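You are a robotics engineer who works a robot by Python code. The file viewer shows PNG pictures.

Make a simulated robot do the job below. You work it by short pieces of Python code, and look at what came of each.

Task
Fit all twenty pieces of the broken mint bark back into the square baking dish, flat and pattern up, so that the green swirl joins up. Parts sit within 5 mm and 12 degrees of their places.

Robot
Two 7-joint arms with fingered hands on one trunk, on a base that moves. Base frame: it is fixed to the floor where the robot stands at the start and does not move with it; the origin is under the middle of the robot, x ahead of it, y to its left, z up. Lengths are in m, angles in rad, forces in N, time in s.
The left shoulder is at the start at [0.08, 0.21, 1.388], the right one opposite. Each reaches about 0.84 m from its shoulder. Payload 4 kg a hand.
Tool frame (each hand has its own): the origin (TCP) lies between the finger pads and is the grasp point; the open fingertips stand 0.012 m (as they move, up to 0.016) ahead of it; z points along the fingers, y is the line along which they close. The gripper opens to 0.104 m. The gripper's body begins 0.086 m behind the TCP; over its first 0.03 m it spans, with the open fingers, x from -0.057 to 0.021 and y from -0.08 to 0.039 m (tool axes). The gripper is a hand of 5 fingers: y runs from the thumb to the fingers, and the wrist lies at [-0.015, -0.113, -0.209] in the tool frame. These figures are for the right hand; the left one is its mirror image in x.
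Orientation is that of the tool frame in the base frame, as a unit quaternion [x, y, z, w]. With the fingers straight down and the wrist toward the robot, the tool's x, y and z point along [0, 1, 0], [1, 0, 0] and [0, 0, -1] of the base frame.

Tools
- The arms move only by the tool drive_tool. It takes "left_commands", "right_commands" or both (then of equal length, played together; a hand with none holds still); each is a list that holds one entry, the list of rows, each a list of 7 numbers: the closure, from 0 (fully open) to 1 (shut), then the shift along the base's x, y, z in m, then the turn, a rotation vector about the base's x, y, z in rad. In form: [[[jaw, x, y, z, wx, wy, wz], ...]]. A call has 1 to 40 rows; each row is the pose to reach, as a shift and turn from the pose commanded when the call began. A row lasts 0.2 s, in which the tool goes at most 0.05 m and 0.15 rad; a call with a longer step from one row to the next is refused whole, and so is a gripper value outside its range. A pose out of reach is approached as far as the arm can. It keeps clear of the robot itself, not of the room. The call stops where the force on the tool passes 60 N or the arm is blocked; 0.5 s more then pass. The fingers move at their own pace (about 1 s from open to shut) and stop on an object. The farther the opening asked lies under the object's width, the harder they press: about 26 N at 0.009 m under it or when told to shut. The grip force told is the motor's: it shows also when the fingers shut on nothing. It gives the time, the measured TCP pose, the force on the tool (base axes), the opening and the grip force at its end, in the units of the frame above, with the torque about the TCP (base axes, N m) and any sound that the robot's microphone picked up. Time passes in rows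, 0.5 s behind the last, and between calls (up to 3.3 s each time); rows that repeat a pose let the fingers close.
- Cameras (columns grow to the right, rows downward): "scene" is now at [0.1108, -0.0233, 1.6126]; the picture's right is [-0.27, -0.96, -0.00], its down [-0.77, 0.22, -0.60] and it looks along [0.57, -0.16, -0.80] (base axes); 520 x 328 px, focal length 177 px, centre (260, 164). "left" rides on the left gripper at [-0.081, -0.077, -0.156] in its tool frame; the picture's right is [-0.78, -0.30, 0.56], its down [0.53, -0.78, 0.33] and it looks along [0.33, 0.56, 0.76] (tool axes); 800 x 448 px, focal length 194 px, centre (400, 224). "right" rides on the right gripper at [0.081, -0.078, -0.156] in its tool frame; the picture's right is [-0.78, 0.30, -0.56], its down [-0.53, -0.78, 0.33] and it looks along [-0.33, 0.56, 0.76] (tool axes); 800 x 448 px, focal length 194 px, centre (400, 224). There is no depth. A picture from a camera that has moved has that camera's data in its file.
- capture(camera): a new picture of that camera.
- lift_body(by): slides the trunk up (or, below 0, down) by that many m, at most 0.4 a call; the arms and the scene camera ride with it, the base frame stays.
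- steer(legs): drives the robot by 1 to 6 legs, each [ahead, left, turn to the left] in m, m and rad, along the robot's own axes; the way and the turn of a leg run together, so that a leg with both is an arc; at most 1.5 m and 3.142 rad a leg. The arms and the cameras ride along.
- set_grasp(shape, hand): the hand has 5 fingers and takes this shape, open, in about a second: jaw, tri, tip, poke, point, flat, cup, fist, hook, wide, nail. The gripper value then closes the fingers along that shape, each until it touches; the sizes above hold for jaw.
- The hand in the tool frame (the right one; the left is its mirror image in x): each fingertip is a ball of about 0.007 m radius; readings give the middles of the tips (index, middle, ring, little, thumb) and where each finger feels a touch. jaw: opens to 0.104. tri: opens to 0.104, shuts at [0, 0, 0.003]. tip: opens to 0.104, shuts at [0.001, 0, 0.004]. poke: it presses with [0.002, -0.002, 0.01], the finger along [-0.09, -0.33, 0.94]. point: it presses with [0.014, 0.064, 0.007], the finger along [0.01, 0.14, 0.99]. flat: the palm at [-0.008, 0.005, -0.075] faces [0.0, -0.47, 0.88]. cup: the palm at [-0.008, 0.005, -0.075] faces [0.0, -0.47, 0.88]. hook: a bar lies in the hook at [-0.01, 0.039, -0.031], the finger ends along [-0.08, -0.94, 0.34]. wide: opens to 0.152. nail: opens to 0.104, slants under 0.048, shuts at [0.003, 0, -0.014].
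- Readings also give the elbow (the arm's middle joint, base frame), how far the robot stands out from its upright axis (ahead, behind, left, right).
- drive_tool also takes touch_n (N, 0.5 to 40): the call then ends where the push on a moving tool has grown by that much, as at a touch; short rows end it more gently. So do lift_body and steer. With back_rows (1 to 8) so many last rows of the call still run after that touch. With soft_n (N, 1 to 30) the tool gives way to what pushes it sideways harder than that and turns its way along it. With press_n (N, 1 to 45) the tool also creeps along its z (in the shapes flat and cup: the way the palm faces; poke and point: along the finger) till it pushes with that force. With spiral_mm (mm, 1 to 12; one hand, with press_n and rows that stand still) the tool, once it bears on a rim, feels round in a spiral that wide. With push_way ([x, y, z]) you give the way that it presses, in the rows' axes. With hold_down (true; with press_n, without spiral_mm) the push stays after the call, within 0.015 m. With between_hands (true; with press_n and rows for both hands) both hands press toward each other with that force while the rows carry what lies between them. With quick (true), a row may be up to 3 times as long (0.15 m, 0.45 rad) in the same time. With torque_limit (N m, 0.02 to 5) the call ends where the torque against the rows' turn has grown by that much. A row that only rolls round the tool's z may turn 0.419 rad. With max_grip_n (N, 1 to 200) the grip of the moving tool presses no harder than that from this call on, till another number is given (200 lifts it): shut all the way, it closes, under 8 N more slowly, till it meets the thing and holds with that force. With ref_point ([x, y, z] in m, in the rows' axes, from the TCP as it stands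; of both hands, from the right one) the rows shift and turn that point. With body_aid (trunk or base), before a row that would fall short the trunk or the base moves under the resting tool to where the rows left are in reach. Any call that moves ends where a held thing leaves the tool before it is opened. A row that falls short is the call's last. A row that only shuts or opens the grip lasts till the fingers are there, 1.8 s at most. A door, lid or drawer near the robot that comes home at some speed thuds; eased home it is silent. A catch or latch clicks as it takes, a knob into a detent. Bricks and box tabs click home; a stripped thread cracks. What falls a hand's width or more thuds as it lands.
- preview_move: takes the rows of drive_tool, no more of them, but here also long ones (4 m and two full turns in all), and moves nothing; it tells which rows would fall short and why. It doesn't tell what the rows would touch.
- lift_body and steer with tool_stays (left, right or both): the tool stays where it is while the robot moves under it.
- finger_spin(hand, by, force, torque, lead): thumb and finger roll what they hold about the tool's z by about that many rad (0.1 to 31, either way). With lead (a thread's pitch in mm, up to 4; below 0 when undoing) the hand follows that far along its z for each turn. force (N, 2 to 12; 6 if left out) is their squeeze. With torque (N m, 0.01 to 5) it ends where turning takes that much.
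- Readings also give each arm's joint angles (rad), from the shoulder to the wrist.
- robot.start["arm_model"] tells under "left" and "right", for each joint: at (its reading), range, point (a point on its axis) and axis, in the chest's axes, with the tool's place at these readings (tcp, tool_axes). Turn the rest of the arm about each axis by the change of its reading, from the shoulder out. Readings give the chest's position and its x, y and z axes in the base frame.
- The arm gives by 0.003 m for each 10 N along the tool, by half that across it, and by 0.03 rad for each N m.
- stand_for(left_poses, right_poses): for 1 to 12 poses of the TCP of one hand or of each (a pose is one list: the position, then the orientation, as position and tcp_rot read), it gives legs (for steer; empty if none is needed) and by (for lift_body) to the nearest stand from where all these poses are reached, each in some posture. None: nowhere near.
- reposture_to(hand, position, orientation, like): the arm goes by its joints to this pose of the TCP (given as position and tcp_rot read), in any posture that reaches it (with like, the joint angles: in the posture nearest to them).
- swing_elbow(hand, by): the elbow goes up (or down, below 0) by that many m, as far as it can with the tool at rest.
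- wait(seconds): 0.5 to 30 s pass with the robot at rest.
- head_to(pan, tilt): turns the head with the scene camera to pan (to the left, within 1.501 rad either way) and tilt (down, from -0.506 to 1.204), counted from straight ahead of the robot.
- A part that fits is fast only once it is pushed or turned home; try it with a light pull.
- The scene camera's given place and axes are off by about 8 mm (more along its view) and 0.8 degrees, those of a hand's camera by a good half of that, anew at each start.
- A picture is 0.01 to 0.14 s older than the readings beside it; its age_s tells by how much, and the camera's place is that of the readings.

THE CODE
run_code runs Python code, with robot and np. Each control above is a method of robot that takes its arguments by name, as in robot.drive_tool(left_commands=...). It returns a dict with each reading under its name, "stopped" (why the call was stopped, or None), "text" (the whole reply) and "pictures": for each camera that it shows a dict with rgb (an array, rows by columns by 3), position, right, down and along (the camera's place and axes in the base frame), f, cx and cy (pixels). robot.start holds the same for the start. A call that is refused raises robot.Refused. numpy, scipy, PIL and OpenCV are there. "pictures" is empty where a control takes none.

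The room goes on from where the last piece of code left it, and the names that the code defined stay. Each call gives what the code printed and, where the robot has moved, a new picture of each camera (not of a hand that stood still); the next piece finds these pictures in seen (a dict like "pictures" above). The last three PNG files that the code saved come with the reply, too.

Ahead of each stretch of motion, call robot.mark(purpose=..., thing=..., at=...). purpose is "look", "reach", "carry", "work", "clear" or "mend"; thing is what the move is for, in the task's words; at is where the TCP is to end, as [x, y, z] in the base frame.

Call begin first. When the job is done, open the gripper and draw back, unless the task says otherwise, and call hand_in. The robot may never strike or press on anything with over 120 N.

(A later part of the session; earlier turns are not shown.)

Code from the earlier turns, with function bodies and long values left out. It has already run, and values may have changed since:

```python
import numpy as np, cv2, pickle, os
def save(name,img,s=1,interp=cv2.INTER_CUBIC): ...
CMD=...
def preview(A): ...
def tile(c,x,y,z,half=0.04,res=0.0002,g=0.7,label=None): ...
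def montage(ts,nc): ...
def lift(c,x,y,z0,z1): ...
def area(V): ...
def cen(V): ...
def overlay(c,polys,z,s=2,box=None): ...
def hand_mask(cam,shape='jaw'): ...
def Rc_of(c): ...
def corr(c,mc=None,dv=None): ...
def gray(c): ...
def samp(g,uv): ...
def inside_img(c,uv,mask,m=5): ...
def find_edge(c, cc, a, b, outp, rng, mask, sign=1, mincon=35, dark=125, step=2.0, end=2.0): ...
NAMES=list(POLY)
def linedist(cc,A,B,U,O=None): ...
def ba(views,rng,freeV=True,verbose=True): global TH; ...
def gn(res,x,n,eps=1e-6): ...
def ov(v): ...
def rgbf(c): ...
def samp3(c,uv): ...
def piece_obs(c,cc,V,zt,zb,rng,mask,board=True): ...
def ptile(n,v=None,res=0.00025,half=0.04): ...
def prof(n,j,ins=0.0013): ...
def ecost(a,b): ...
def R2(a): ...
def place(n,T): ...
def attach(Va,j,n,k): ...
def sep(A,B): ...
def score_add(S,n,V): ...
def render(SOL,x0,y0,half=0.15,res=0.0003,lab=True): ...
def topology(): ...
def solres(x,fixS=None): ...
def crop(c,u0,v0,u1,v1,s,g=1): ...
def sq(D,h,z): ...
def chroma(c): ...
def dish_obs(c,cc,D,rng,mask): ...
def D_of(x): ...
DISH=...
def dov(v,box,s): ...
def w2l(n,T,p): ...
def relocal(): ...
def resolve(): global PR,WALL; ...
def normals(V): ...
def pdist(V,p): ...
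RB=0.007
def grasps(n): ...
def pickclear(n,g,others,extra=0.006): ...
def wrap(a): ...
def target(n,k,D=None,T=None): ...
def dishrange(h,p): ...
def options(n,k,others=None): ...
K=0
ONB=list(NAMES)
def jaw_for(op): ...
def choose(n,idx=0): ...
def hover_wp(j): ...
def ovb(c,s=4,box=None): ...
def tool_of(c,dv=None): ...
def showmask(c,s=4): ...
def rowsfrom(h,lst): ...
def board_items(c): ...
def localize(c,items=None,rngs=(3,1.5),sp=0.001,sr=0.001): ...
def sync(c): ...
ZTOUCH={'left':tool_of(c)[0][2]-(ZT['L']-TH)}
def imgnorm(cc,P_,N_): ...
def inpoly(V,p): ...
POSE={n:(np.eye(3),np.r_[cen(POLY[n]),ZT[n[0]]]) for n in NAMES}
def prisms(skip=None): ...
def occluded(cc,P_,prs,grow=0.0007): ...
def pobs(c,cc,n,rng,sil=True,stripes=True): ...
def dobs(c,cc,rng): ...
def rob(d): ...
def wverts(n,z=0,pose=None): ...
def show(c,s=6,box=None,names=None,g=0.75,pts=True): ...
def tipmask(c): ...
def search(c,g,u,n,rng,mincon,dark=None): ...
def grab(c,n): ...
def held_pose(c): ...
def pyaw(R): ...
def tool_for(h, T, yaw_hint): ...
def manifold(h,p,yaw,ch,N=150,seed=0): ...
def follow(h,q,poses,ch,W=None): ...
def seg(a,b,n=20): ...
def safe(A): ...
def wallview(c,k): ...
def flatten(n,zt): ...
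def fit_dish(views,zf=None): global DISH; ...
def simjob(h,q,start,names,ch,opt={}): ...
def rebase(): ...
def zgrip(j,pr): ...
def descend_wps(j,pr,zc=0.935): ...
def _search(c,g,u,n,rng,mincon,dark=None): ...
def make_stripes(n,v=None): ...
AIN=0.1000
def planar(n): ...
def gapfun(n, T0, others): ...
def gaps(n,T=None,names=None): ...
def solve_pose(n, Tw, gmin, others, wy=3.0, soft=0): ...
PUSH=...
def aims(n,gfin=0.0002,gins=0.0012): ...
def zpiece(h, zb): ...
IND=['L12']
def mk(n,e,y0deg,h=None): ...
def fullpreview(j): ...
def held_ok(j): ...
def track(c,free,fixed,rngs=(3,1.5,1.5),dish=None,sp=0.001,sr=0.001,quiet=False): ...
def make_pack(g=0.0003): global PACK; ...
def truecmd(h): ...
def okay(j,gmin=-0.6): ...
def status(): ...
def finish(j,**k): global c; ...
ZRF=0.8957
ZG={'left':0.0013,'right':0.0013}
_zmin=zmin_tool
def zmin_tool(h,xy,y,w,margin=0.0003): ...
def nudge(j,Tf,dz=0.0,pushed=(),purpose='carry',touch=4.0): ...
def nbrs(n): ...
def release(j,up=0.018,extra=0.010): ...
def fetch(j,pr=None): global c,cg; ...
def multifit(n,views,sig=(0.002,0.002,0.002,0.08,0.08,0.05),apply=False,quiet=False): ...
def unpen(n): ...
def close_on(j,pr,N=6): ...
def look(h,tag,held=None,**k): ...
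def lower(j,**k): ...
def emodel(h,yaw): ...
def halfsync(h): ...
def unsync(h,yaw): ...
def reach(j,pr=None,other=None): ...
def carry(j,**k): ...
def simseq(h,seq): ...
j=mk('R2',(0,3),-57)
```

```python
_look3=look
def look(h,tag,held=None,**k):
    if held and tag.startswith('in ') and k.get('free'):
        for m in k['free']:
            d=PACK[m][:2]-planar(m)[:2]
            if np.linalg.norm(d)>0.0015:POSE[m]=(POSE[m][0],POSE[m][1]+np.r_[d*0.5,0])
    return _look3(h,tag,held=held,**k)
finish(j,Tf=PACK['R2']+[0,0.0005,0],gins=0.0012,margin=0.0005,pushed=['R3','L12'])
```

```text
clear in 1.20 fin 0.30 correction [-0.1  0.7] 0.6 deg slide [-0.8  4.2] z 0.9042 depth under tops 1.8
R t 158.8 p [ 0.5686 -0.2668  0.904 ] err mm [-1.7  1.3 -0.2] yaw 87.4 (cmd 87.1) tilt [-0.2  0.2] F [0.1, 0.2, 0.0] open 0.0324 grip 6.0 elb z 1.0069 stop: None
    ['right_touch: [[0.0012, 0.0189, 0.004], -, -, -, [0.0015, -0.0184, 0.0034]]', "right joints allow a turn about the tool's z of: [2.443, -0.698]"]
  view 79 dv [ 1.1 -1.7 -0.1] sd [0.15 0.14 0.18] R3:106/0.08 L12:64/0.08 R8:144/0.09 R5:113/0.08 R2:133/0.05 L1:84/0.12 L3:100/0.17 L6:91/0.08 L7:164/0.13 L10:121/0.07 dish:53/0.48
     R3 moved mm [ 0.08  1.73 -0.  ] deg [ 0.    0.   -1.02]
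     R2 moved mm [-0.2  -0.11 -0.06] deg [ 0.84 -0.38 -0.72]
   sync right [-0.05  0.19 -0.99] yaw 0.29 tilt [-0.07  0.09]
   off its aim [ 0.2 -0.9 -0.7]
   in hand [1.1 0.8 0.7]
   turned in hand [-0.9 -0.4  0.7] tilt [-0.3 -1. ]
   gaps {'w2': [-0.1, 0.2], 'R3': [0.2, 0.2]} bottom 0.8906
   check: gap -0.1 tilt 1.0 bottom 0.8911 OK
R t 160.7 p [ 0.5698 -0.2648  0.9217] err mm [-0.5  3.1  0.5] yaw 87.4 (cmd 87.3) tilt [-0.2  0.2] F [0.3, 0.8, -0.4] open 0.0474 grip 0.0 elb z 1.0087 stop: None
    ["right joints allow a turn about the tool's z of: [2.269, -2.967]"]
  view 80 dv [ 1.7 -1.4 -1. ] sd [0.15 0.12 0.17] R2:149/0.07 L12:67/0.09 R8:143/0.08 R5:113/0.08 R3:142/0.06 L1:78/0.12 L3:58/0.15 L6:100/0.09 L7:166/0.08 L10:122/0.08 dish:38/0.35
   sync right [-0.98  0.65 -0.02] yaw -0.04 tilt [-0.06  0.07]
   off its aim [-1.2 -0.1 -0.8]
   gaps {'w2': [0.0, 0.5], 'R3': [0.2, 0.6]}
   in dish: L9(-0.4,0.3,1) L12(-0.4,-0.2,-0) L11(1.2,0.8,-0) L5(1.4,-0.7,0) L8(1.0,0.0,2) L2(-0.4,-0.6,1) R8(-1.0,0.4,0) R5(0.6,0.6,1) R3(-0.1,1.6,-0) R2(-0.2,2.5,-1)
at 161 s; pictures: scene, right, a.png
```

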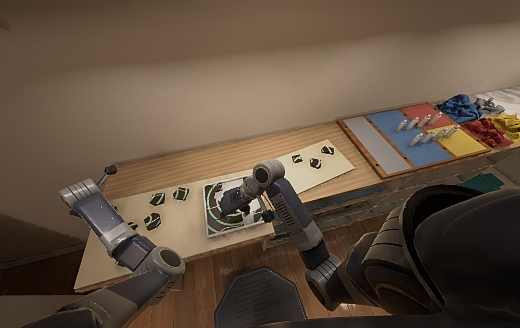

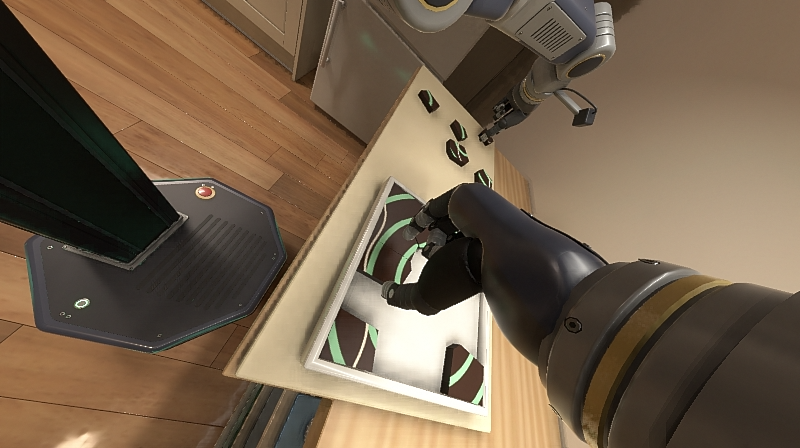

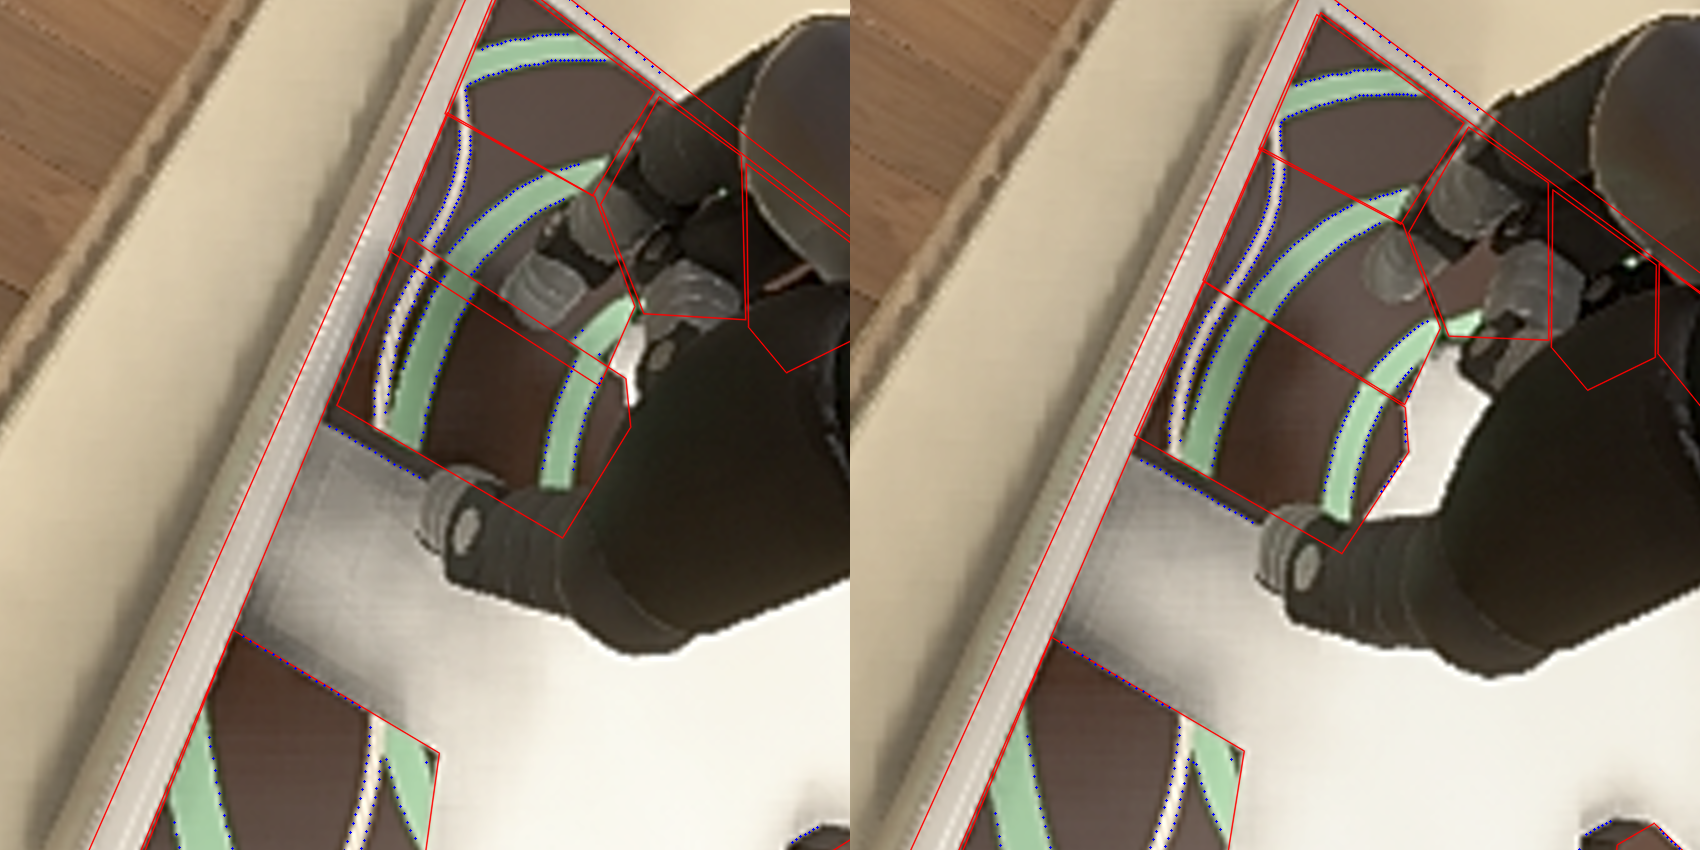

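```python
j=mk('R7',(1,3),-31);fetch(j,0.0037);print(aims('R7',0.0002,0.002))
```

```text
R7 (1, 3) wedge 6 w 36 yaw -31>-96 clear 42 | every row is in reach | limit j6 0.02 end [-1.6  0.7  1.2  1.4 -1.2 -1.9  1.9]
R t 165.5 p [ 0.781  -0.7514  0.8869] err mm [-0.8 -0.9  0.5] yaw -30.9 (cmd -31.0) tilt [ 0.1 -0.4] F [-0.6, 0.0, -0.1] open 0.0475 grip 0.2 elb z 1.0627 stop: None
    ["right joints allow a turn about the tool's z of: [1.571, -1.396]"]
   sync right [-0.8  -0.72 -0.29] yaw -0.02 tilt [ 0.01 -0.35]
   off grasp mm [0.8 0.7 0.7]
R t 167.0 p [ 0.7803 -0.7496  0.8858] err mm [-1.5  0.9 -1. ] yaw -30.9 (cmd -31.0) tilt [ 0.1 -0.4] F [1.1, -0.3, 0.3] open 0.0334 grip 5.6 elb z 1.064 stop: None
    ['right_touch: [[0.0005, 0.0177, 0.0028], -, -, -, [0.0003, -0.0182, 0.0027]]', "right joints allow a turn about the tool's z of: [1.571, -1.396]"]
   tips [0.0003, 0.0229, 0.0047] [0.0003, -0.0241, 0.0032]
  view 82 dv [0.3 1.5 0.4] sd [0.15 0.14 0.05] R7:93/0.10 R4:175/0.09 R6:166/0.09
     R7 moved mm [ 0.33 -0.5   0.  ] deg [ 0.   -0.    0.94]
   sync right [-0.18  0.71 -0.45] yaw -0.01 tilt [ 0.11 -0.34]
   in hand [-0.4  0.4  0.2]
   protrusion 3.2
   hold: opening-width -2.4 OK
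R t 171.6 p [ 0.5665 -0.305   0.9131] err mm [-1.5  1.   2. ] yaw -97.2 (cmd -97.1) tilt [-0.4 -0.2] F [-0.4, 0.8, -0.5] open 0.032 grip 6.3 elb z 1.076 stop: None
    ['right_touch: [[-0.0001, 0.0182, 0.0039], -, -, -, [-0.0008, -0.0179, 0.0035]]', "right joints allow a turn about the tool's z of: [1.571, -2.967]"]
   elbow [0.2818, -0.2772, 1.076] [-1.595, 0.698, 1.265, 1.454, -1.279, -1.93, 1.887]
  view 83 dv [0.6 0.5 0.4] sd [0.12 0.07 0.06] L9:7/0.39 L12:53/0.11 L11:59/0.39 L5:97/0.27 L8:108/0.12 L2:82/0.11 R8:145/0.08 R5:67/0.09 R3:154/0.07 R2:126/0.06 R7:82/0.07 R1:215/0.10 R4:152/0.10 R6:132/0.13 dish:197/0.11
     R7 moved mm [ 0.59 -0.16 -0.1 ] deg [ 0.43 -0.31 -0.62]
   sync right [-0.27  1.18  0.14] yaw -0.07 tilt [-0.37 -0.2 ]
   off its aim [ 0.8  2.2 -0.4]
   in hand [0.2 0.5 0.7]
   turned in hand [0.5 0.3 0.6] tilt [-0.2 -0.5]
   hold: opening-width -3.8 OK
(array([ 0.56831914, -0.30570122, -1.13767593]), array([ 0.56649362, -0.30707343, -1.13767593]), np.float64(1.9999999991873472), np.float64(0.2))
at 172 s; pictures: scene, right, a.png
```

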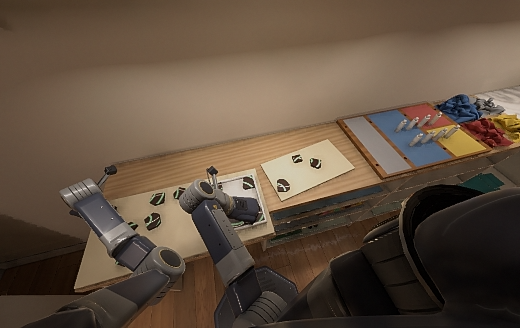

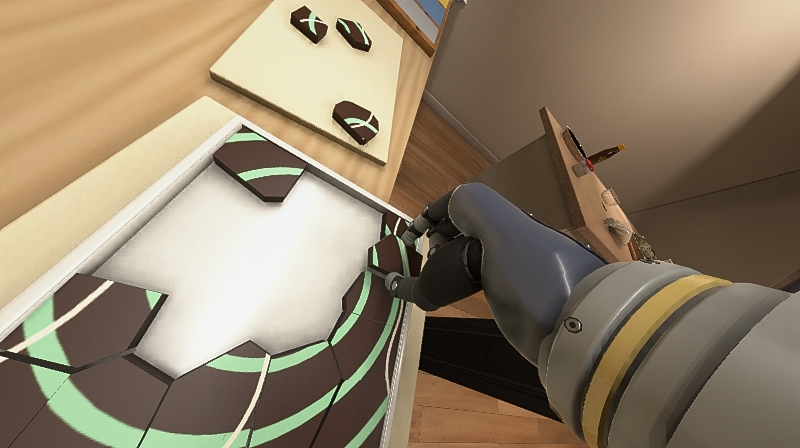

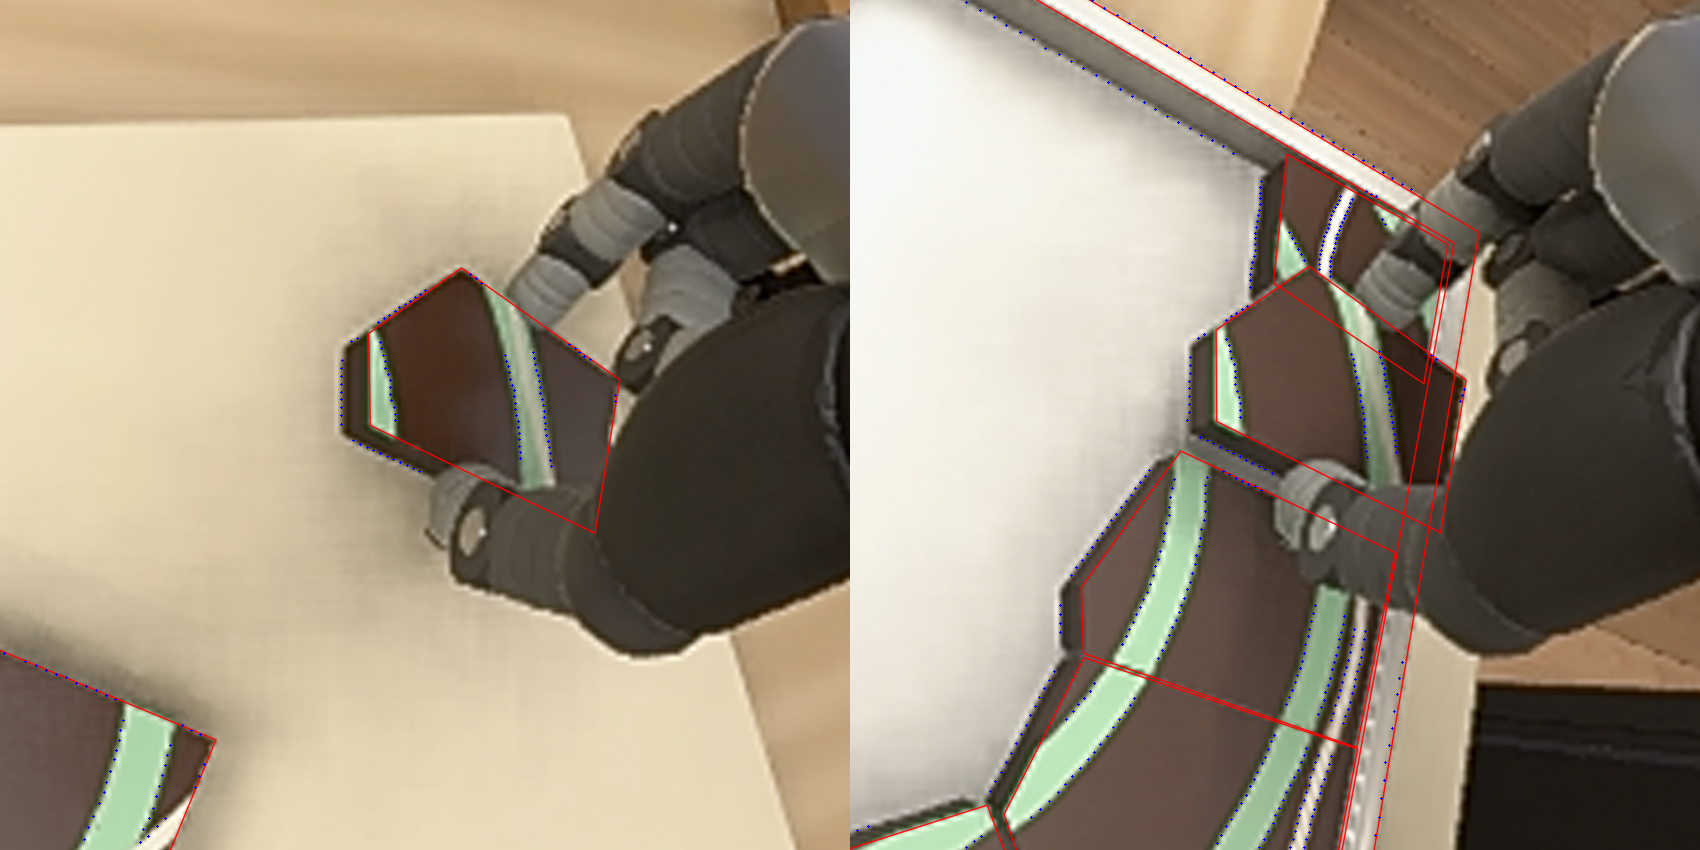

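```python
import inspect
print(j)
print(CMD)
print(aims('R7',0.0001,0.0018))
```

```text
{'n': 'R7', 'h': 'right', 'g': {'e': (1, 3), 'wedge': np.float64(5.90083494123053), 's': np.float64(0.0), 'd': array([-0.85739628,  0.5146568 ]), 'mid': array([ 0.00036632, -0.00064012]), 'w': np.float64(0.03584803869192308), 'cost': np.float64(2.950417470615265), 'marg': np.float64(0.018113881847954216)}, 'y0': np.float64(-0.5406073207484878), 'y1': np.float64(-1.6785957727567915), 'xy': array([ 0.78176186, -0.75052486]), 'jaw': 0.539922704885355}
{'right': {'p': array([ 0.56769498, -0.30481874,  0.91124712]), 'yaw': np.float64(-1.696342090169562), 'jaw': np.float64(1.0)}, 'left': {'p': array([0.74358866, 0.19962757, 0.88624382]), 'yaw': np.float64(1.0519251685079962), 'jaw': np.float64(0.46264655457259407)}}
(array([ 0.56811594, -0.30587383, -1.13767593]), array([ 0.56639364, -0.30707159, -1.13767593]), np.float64(1.7999999975610483), np.float64(0.1))
at 172 s; pictures: none, as the robot has not moved
```

```python
done=finish(j,gfin=0.0001,gins=0.0018,margin=0.0004,pushed=['R5','R2'])
```

```text
   clear in 1.80 fin 0.10 correction [0.2 0. ] 0.7 deg slide [-1.7 -1.2] z 0.9041 depth under tops 2.4
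R t 173.1 p [ 0.5653 -0.3086  0.9046] err mm [-1.  -2.1  0.5] yaw -96.8 (cmd -96.5) tilt [-0.4 -0.3] F [-0.6, -0.3, 0.2] open 0.032 grip 6.8 elb z 1.0909 stop: None
    ['right_touch: [[-0.0003, 0.0172, 0.0043], -, -, -, [0.0004, -0.0177, 0.0026]]', "right joints allow a turn about the tool's z of: [1.571, -2.967]"]
  view 84 dv [ 2.6  0.7 -0.9] sd [0.12 0.07 0.06] R5:66/0.07 R2:123/0.07 L9:7/0.47 L12:43/0.07 L11:50/0.43 L5:73/0.11 L8:100/0.13 L2:79/0.10 R8:146/0.09 R3:154/0.07 R7:82/0.07 R1:214/0.09 R4:131/0.09 R6:134/0.11 dish:189/0.12
     R7 moved mm [ 0.14  0.13 -0.08] deg [ 0.5  -0.38  0.02]
   sync right [ 1.87 -0.93 -0.35] yaw -0.20 tilt [-0.41 -0.23]
   off its aim [ 2.8  0.7 -0.9]
   in hand [0.3 0.5 0.5]
   turned in hand [ 0.5  0.3 -0. ] tilt [-0.2 -0.5]
   gaps {'w2': [2.0, 2.1], 'R5': [-0.2, 0.6], 'R2': [4.3, 4.8]} bottom 0.8916
   check: gap -0.2 tilt 0.6 bottom 0.8918 OK
R t 174.9 p [ 0.5645 -0.3078  0.9224] err mm [-3.6 -0.4  0.7] yaw -96.8 (cmd -96.7) tilt [-0.4 -0.3] F [-0.4, -0.1, -0.5] open 0.0447 grip 0.1 elb z 1.0985 stop: None
    ["right joints allow a turn about the tool's z of: [1.571, -2.967]"]
  view 85 dv [ 1.7 -0.5 -1.1] sd [0.13 0.08 0.06] R7:107/0.08 L9:7/0.28 L12:55/0.09 L11:64/0.40 L5:96/0.24 L8:111/0.12 L2:82/0.07 R8:146/0.08 R5:75/0.10 R3:154/0.08 R2:114/0.07 R1:214/0.09 R4:156/0.09 R6:133/0.11 dish:211/0.18
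     R7 moved mm [-0.33 -0.36 -0.  ] deg [ 0.   -0.    0.65]
     R5 moved mm [-0.04 -0.47  0.  ] deg [-0.   -0.   -0.87]
   sync right [-1.2  -0.13 -0.43] yaw -0.00 tilt [-0.38 -0.19]
   off its aim [ 1.4  0.3 -1.5]
   gaps {'w2': [1.6, 1.9], 'R5': [-0.0, 0.3], 'R2': [4.5, 5.6]}
   in dish: L9(-0.5,0.3,1) L12(-0.6,-0.2,-0) L11(1.2,0.8,-0) L5(1.1,-0.6,0) L8(0.9,0.1,1) L2(-0.4,-0.6,1) R8(-1.0,0.5,0) R5(0.4,0.1,0) R3(-0.3,1.6,-0) R2(-0.4,2.6,-1) R7(1.4,-1.2,1)
at 175 s; pictures: scene, right, a.png
```

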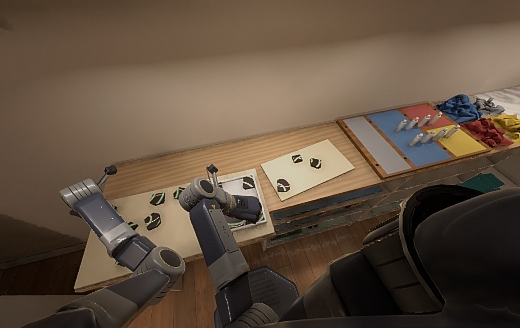

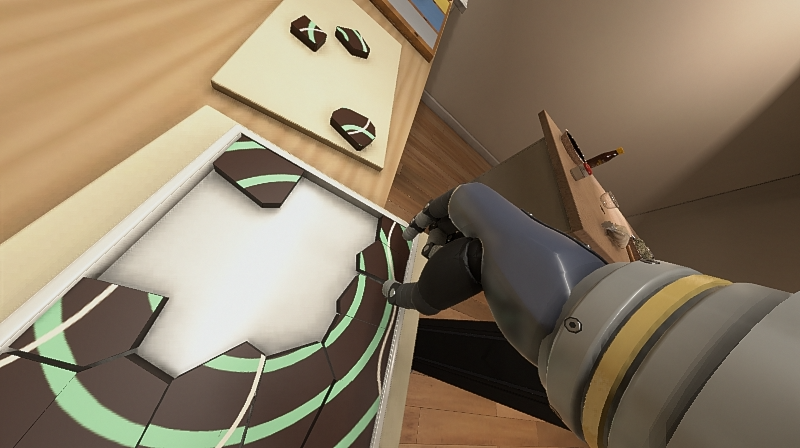

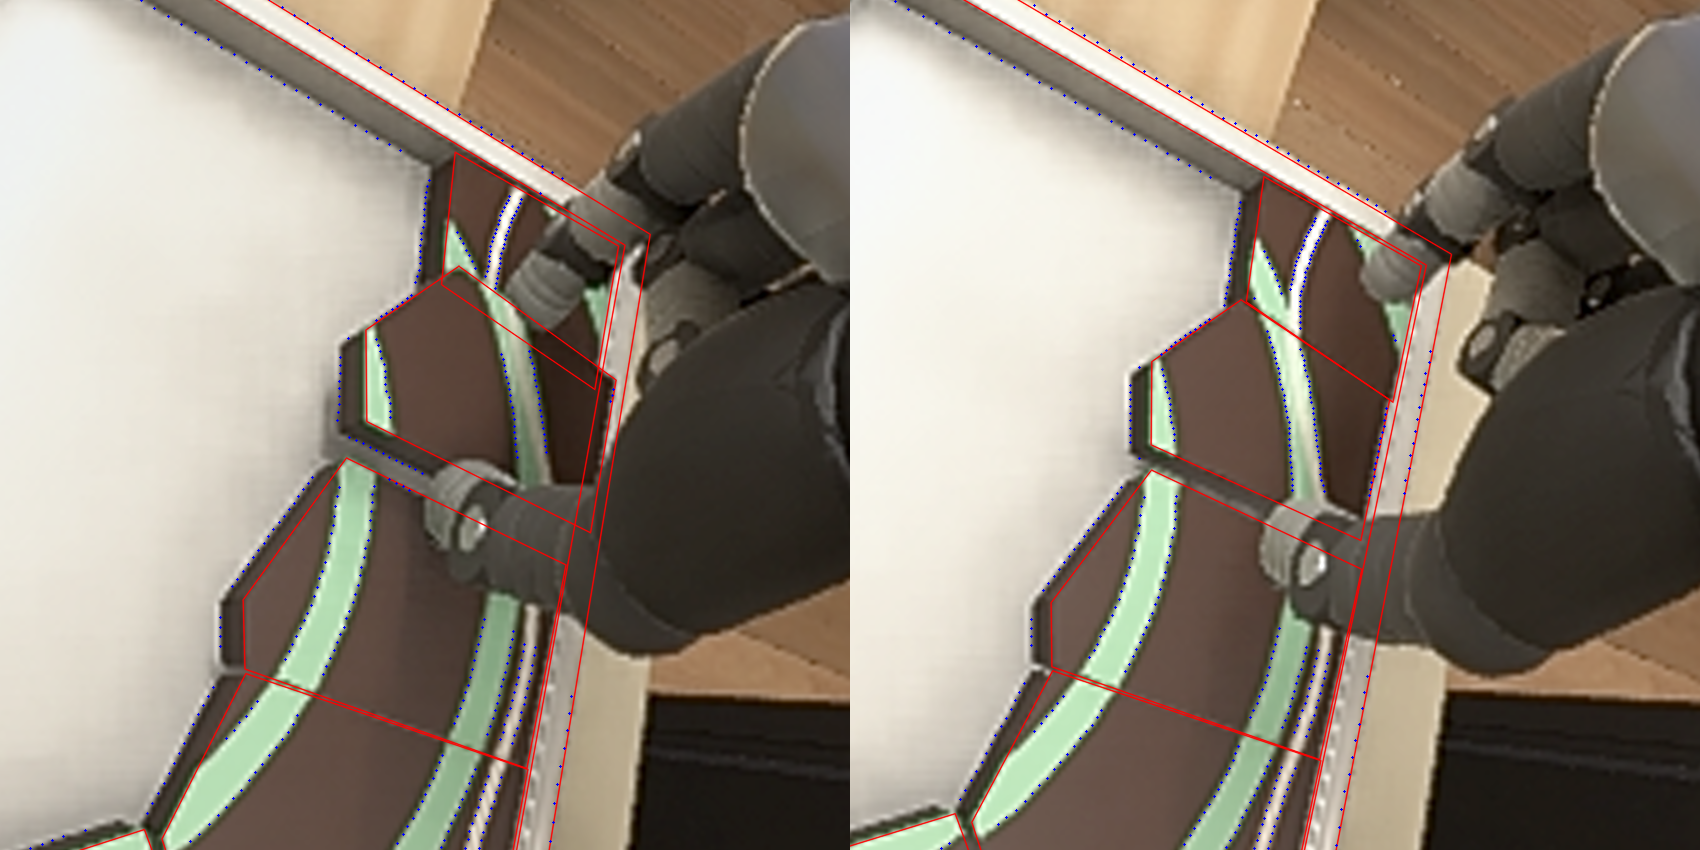

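```python
rest=[n for n in ONB]
print(rest)
for n in rest:
    print(n,[(g['e'],round(g['wedge']),round(g['w']*1e3),round(g['marg']*1e3),round(g['s']*1e3)) for g in grasps(n)])
    print('    PACK-target',((PACK[n]-target(n,K))[:2]*1e3).round(1),PUSH[n])
import cv2
def layout(extra={},S=4200,fing={}):
    im=np.full((1000,1000,3),255,np.uint8)
    def px(p): 
        d=np.atleast_2d(p)[:,:2]-np.array(DISH['c'])[:2];return np.stack([500-d[:,1]*S,500-d[:,0]*S],1)
    return im,px
print(DISH)
```

```text
['L1', 'L3', 'L4', 'L6', 'L7', 'L10', 'R1', 'R4', 'R6']
L1 [((0, 3), 10, 40, 14, 0), ((1, 4), 15, 44, 16, 0)]
    PACK-target [ 0.2 -1.3] (1, -1)
L3 [((1, 3), 10, 47, 10, 0), ((2, 4), 18, 49, 15, 0)]
    PACK-target [ 0.1 -0.1] (0, -1)
L4 [((1, 3), 0, 49, 18, 0), ((2, 4), 20, 50, 12, 0)]
    PACK-target [ 1.1 -0. ] (1, -1)
L6 [((1, 4), 19, 48, 7, 0), ((2, 5), 20, 37, 8, 0)]
    PACK-target [1.2 0.7] (1, 1)
L7 [((0, 3), 8, 48, 17, 0), ((1, 5), 21, 54, 7, -1), ((2, 5), 18, 54, 7, 3)]
    PACK-target [-0.4 -1. ] (-1, -1)
L10 [((1, 3), 10, 34, 19, 0), ((0, 2), 11, 44, 14, 0)]
    PACK-target [ 0.1 -0.1] (0, 0)
R1 [((2, 6), 0, 56, 9, 0), ((0, 4), 10, 52, 7, 4)]
    PACK-target [-0.7  0.7] (-1, 1)
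R4 [((2, 4), 0, 40, 16, 0), ((1, 3), 2, 36, 18, 0)]
    PACK-target [ 0.3 -0.1] (1, 0)
R6 [((1, 4), 10, 44, 16, 0), ((0, 3), 11, 47, 17, 0)]
    PACK-target [ 1.2 -0.8] (1, -1)
{'c': array([ 0.64000731, -0.26290446]), 'yaw': np.float64(-0.018371171197678546), 'a': np.float64(0.09964040519869305), 'b': np.float64(0.10662985441403056), 'zf': np.float64(0.8829185043449062), 'zr': np.float64(0.8952694852535207)}
at 175 s; pictures: none, as the robot has not moved
```

```python
def layout(fing={},S=4300):
    im=np.full((1000,1000,3),255,np.uint8)
    def px(p): 
        d=np.atleast_2d(p)[:,:2]-DISH['c'];return np.round(np.stack([500-d[:,1]*S,500-d[:,0]*S],1)).astype(np.int32)
    for a in(AIN,DISH['b']):cv2.polylines(im,[px(DISH['c']+np.array([[a,a],[a,-a],[-a,-a],[-a,a]])@R2(DISH['yaw']).T)],True,(0,0,0),1,cv2.LINE_AA)
    for n in NAMES:
        T=planar(n) if n in IND else PACK[n];V=place(n,T)
        if n in IND:cv2.fillPoly(im,[px(V)],(215,190,170),cv2.LINE_AA)
        cv2.polylines(im,[px(V)],True,(90,60,40) if n in IND else (0,0,220),1,cv2.LINE_AA)
        cv2.putText(im,n,tuple(map(int,px(T)[0]+[-18,6])),0,0.6,(0,0,0),2)
        if n not in IND:
            for i in range(len(V)):
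                m=(V[i]+V[(i+1)%len(V)])/2;m=m+(T[:2]-m)*0.2;cv2.putText(im,str(i),tuple(map(int,px(m)[0]+[-5,5])),0,0.45,(0,0,200),1)
    for n,e in fing.items():
        g=[g for g in grasps(n) if g['e']==e][0];T=PACK[n]
        for sg in(1,-1):cv2.circle(im,tuple(map(int,px(T[:2]+R2(T[2])@(g['mid']+sg*g['d']*(g['w']/2+RB)))[0])),int(RB*S),(220,0,0),1,cv2.LINE_AA)
    return im
save('a.png',layout(dict(L1=(1,4),R4=(2,4),L4=(1,3),L3=(1,3),L6=(1,4),R6=(1,4),R1=(0,4),L7=(1,5),L10=(0,2))))
for n in ONB:
    print(n,[(o['g']['e'],round(o['y0']),round(o['y1']),round(o['cost']),round(o['cl']*1e3)) for o in options(n,K,ONB)][:6])
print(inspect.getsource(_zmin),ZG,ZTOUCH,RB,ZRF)
```

```text
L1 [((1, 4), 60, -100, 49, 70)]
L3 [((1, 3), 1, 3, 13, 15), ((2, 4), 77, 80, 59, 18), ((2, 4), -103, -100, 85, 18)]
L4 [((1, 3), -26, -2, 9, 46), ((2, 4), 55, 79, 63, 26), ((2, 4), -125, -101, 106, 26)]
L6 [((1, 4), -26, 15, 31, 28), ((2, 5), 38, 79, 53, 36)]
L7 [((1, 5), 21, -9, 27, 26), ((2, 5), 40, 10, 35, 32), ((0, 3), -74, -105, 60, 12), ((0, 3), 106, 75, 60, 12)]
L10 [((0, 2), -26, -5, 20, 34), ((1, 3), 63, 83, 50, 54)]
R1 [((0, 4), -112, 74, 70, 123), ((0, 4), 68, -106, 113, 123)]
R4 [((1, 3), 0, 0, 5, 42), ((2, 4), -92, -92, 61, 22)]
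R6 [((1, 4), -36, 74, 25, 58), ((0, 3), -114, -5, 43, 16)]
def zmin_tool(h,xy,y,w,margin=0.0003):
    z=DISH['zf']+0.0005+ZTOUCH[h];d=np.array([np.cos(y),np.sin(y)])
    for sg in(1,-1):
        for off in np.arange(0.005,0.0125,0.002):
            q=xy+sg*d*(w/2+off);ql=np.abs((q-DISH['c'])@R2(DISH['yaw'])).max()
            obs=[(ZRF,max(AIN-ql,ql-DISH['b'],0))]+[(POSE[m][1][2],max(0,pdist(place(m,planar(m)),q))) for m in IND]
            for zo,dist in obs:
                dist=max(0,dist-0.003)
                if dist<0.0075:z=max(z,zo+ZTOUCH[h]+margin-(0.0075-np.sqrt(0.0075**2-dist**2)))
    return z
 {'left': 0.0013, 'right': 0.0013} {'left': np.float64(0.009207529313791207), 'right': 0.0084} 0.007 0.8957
at 175 s; pictures: a.png
```

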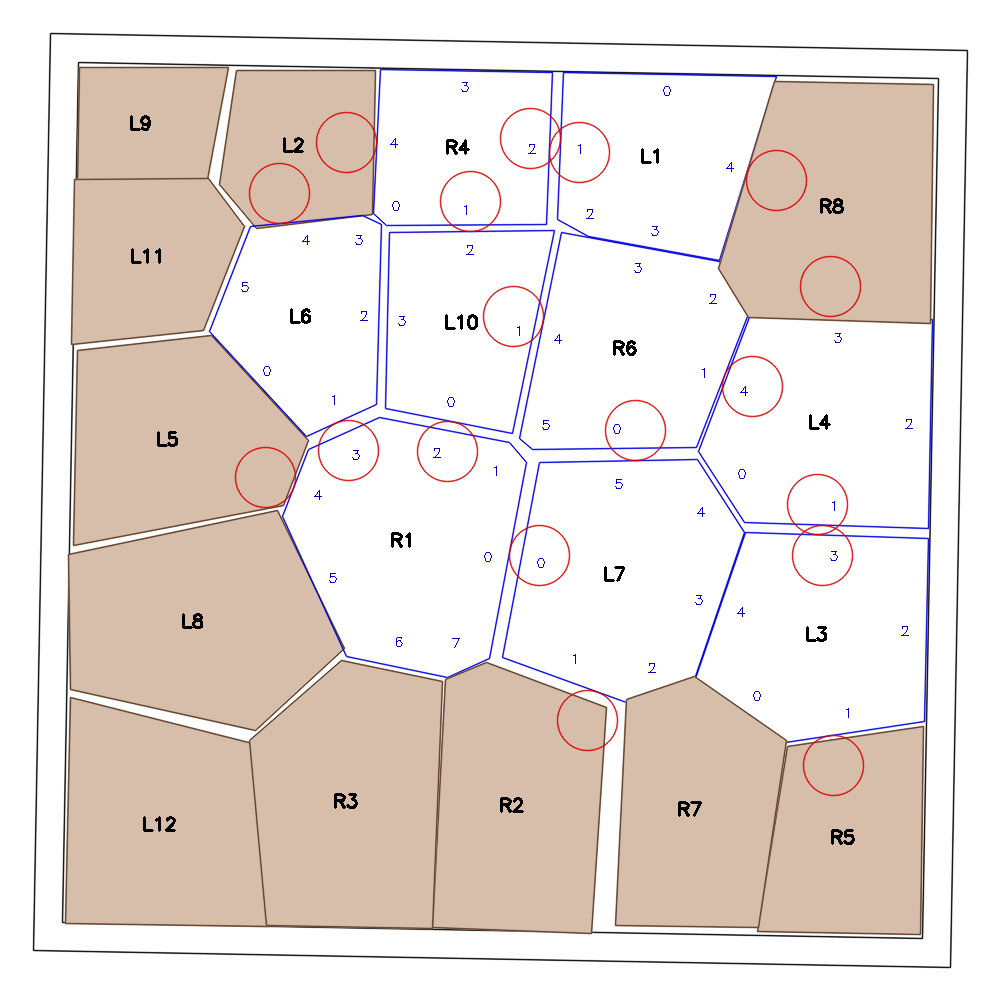

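```python
j=mk('R4',(2,4),-92);h='right'
simseq('right',[('R4',(2,4),-92),('R6',(1,4),-36),('R1',(0,4),-112)])
print(gaps('L2'))
ok=fetch(j,0.0037)
```

```text
R4 -92>-92 fail 0 elbow [ 0.05  0.   -0.21] margins [0.27 1.17 0.61 0.19] [-1.   1.1  1.1  0.7 -1.5 -1.7  2. ]
   R6 -36>74 fail 0 elbow [ 0.15 -0.02 -0.22] margins [0.75 1.25 0.78 0.3 ] [-0.8  0.5  0.9  1.6  0.3 -1.7 -1.3]
   R1 -112>74 fail 0 elbow [ 0.09 -0.1  -0.28] margins [0.34 1.4  0.61 0.18] [-1.1  0.4  1.   1.7  0.3 -1.6 -1.1]

{'w0': [0.5, 1.1], 'L9': [1.9, 3.1], 'L11': [1.2, 1.8]}
R4 (2, 4) wedge 0 w 40 yaw -92>-92 clear 22 | every row is in reach | limit j6 0.19 end [-1.   1.1  1.1  0.6 -1.5 -1.7  2. ]
R t 178.4 p [ 0.7733 -0.5903  0.8883] err mm [-1.2 -1.9  1.9] yaw -91.6 (cmd -91.6) tilt [-0.2 -0.2] F [0.5, 0.7, -0.5] open 0.0508 grip 0.1 elb z 1.109 stop: None
    ["right joints allow a turn about the tool's z of: [0.873, -3.316]"]
   sync right [ 0.06 -1.57  0.57] yaw 0.19 tilt [-0.18 -0.2 ]
   off grasp mm [-0.1  1.6 -0.2]
R t 179.6 p [ 0.7728 -0.5897  0.8872] err mm [-1.7 -1.3  0.4] yaw -91.6 (cmd -91.4) tilt [-0.2 -0.2] F [-0.8, -0.5, -0.2] open 0.0359 grip 6.2 elb z 1.109 stop: None
    ['right_touch: [[0.0001, 0.0194, 0.0041], -, -, -, [0.0, -0.0203, 0.003]]', "right joints allow a turn about the tool's z of: [0.873, -3.316]"]
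   tips [0.0002, 0.0236, 0.0038] [0.0004, -0.026, 0.0026]
  view 87 dv [ 0.4  0.9 -0.2] sd [0.27 0.25 0.27] R4:122/0.10 R1:125/0.09
     R4 moved mm [-0.69 -0.35  0.  ] deg [ 0.   -0.   -0.16]
   sync right [-0.58  0.21 -0.62] yaw -0.07 tilt [-0.22 -0.22]
   in hand [-0.1  0.5  0.1]
   protrusion 3.1
   hold: opening-width -4.3 OK
R t 182.9 p [ 0.7197 -0.2546  0.9118] err mm [-1.5 -0.1  0.9] yaw -92.1 (cmd -92.0) tilt [-0.  -0.5] F [0.3, 1.3, -0.1] open 0.0349 grip 6.0 elb z 1.152 stop: None
    ['right_touch: [[0.0003, 0.019, 0.0036], -, -, -, [-0.0004, -0.0201, 0.0031]]', "right joints allow a turn about the tool's z of: [0.698, -4.538]"]
   elbow [0.4239, -0.2394, 1.152] [-1.014, 1.051, 1.136, 0.7, -1.511, -1.698, 1.997]
  view 88 dv [0.7 1.1 0.3] sd [0.14 0.11 0.18] L9:14/0.11 L12:69/0.07 L11:68/0.06 L5:126/0.12 L8:111/0.06 L2:64/0.05 R8:41/0.06 R3:131/0.09 R2:14/0.09 R4:108/0.11 R1:168/0.11 R6:111/0.08 dish:20/0.04
     R4 moved mm [-0.23  0.06  0.14] deg [ 0.49 -0.33  0.42]
   sync right [ 0.2  -0.08 -0.58] yaw 0.03 tilt [-0.08 -0.47]
   off its aim [ 1.4  0.5 -1.2]
   in hand [-0.4  0.4  0.1]
   turned in hand [ 0.5  0.3 -0.4] tilt [-0.5 -0.2]
   hold: opening-width -5.3 OK
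at 183 s; pictures: scene, right, a.png
```

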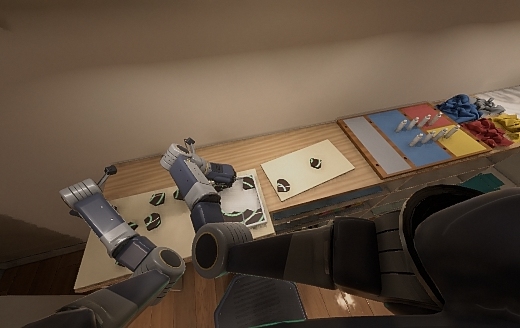

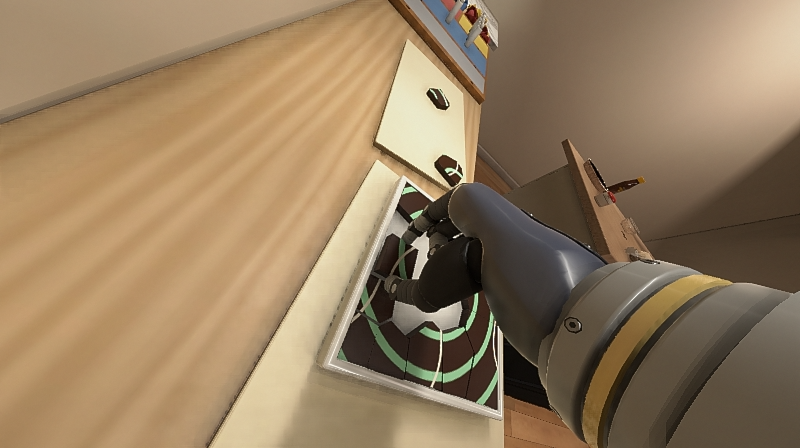

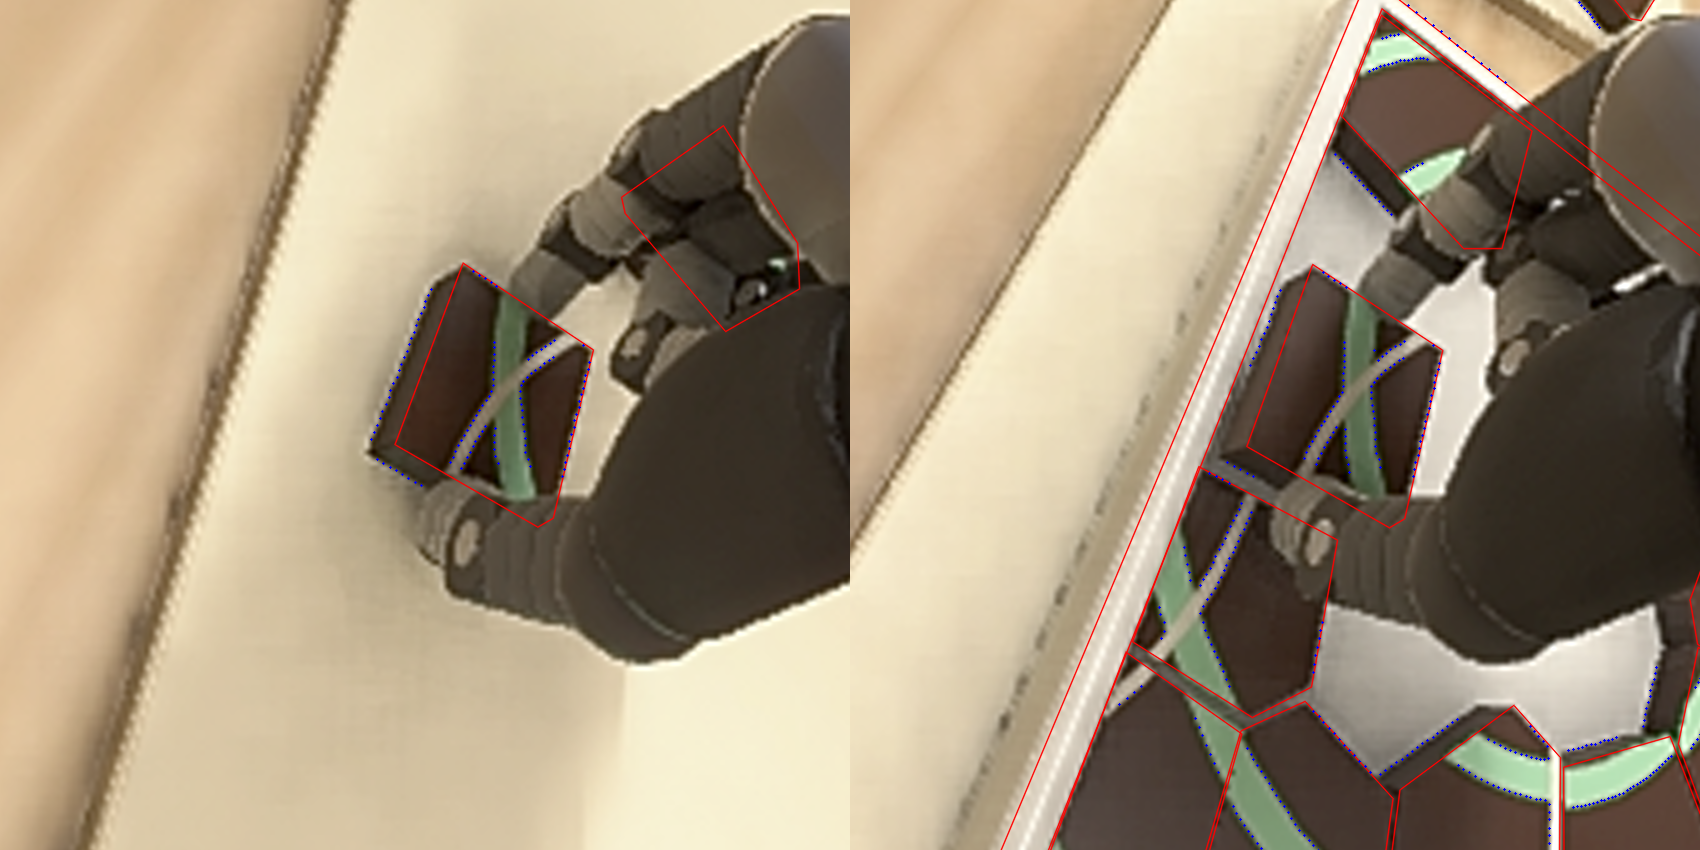

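```python
n='R4';oth={m:planar(m) for m in IND}
Tf,gf=solve_pose(n,target(n,K)+np.r_[R2(DISH['yaw'])@[0.002,0.003],0],0.0001,oth,wy=30)
Ti,gi=solve_pose(n,Tf,0.0015,oth,wy=10)
Tf=Tf+np.r_[R2(DISH['yaw'])@[0,0.0013],0]
print((Tf-target(n,K))*[1e3,1e3,57.3],gaps(n,Tf),gaps(n,Ti))
done=finish(j,Tf=Tf,Ti=Ti,margin=0.0004,pushed=['L2'])
```

```text
[0.45387901 1.46550001 0.09194966] {'w0': [0.1, 0.1], 'L2': [-1.2, -0.5]} {'w0': [1.5, 1.5], 'L2': [1.5, 2.2]}
   clear in 1.30 fin 0.30 correction [-0.1 -0.5] -0.5 deg slide [1.4 2.7] z 0.9041 depth under tops 1.9
R t 184.4 p [ 0.7218 -0.2522  0.9051] err mm [-0.8  0.1  1. ] yaw -92.5 (cmd -92.5) tilt [-0.1 -0.3] F [-0.4, -0.2, 0.3] open 0.0351 grip 6.3 elb z 1.1552 stop: None
    ['right_touch: [[0.0, 0.0193, 0.0036], -, -, -, [-0.001, -0.0213, 0.0036]]', "right joints allow a turn about the tool's z of: [0.524, -4.538]"]
  view 89 dv [0.9 0.4 0.5] sd [0.15 0.12 0.18] L2:48/0.06 L9:14/0.10 L12:69/0.06 L11:68/0.07 L5:123/0.14 L8:112/0.07 R8:38/0.07 R3:109/0.09 R2:7/0.06 R4:90/0.10 R1:166/0.09 R6:113/0.08 dish:28/0.08
     R4 moved mm [-0.14 -0.27 -0.08] deg [ 0.55 -0.15 -0.25]
   sync right [ 0.04 -0.58 -0.13] yaw -0.04 tilt [-0.16 -0.34]
   off its aim [ 0.8  0.1 -0.8]
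   in hand [-0.5  0.7  0.3]
   turned in hand [0.6 0.1 0.3] tilt [-0.2 -0.4]
   gaps {'w0': [0.1, 0.3], 'L2': [-0.1, 0.5]} bottom 0.8920
   check: gap -0.1 tilt 0.5 bottom 0.8922 OK
R t 186.3 p [ 0.7222 -0.2524  0.9234] err mm [-0.4  0.4  1.4] yaw -92.6 (cmd -92.5) tilt [-0.1 -0.2] F [0.4, 0.1, 0.1] open 0.0494 grip 0.0 elb z 1.1556 stop: None
    ["right joints allow a turn about the tool's z of: [0.698, -4.538]"]
  view 90 dv [1.8 0.3 1.2] sd [0.16 0.13 0.19] R4:120/0.08 L9:14/0.08 L12:69/0.07 L11:68/0.06 L5:127/0.12 L8:104/0.05 L2:55/0.04 R8:45/0.05 R3:121/0.07 R2:9/0.49 R1:166/0.08 R6:111/0.08 dish:16/0.02
     R4 moved mm [-0.71 -0.11 -0.  ] deg [ 0.   -0.    0.98]
     L2 moved mm [-0.07  0.44 -0.  ] deg [-0.   -0.   -0.33]
   sync right [0.45 1.7  0.5 ] yaw 0.03 tilt [-0.   -0.25]
   off its aim [ 1.2  1.9 -0.6]
   gaps {'w0': [0.7, 1.2], 'L2': [0.6, 0.8]}
   in dish: L9(-0.8,0.4,0) L12(-0.5,-0.2,-0) L11(1.2,0.7,-0) L5(1.2,-0.6,0) L8(0.8,0.1,2) L2(-0.3,-0.1,1) R8(-0.8,0.5,0) R5(0.4,0.1,0) R3(-0.2,1.7,-0) R2(-0.4,2.6,-1) R7(1.4,-1.2,1) R4(-0.4,0.5,1)
at 186 s; pictures: scene, right, a.png
```

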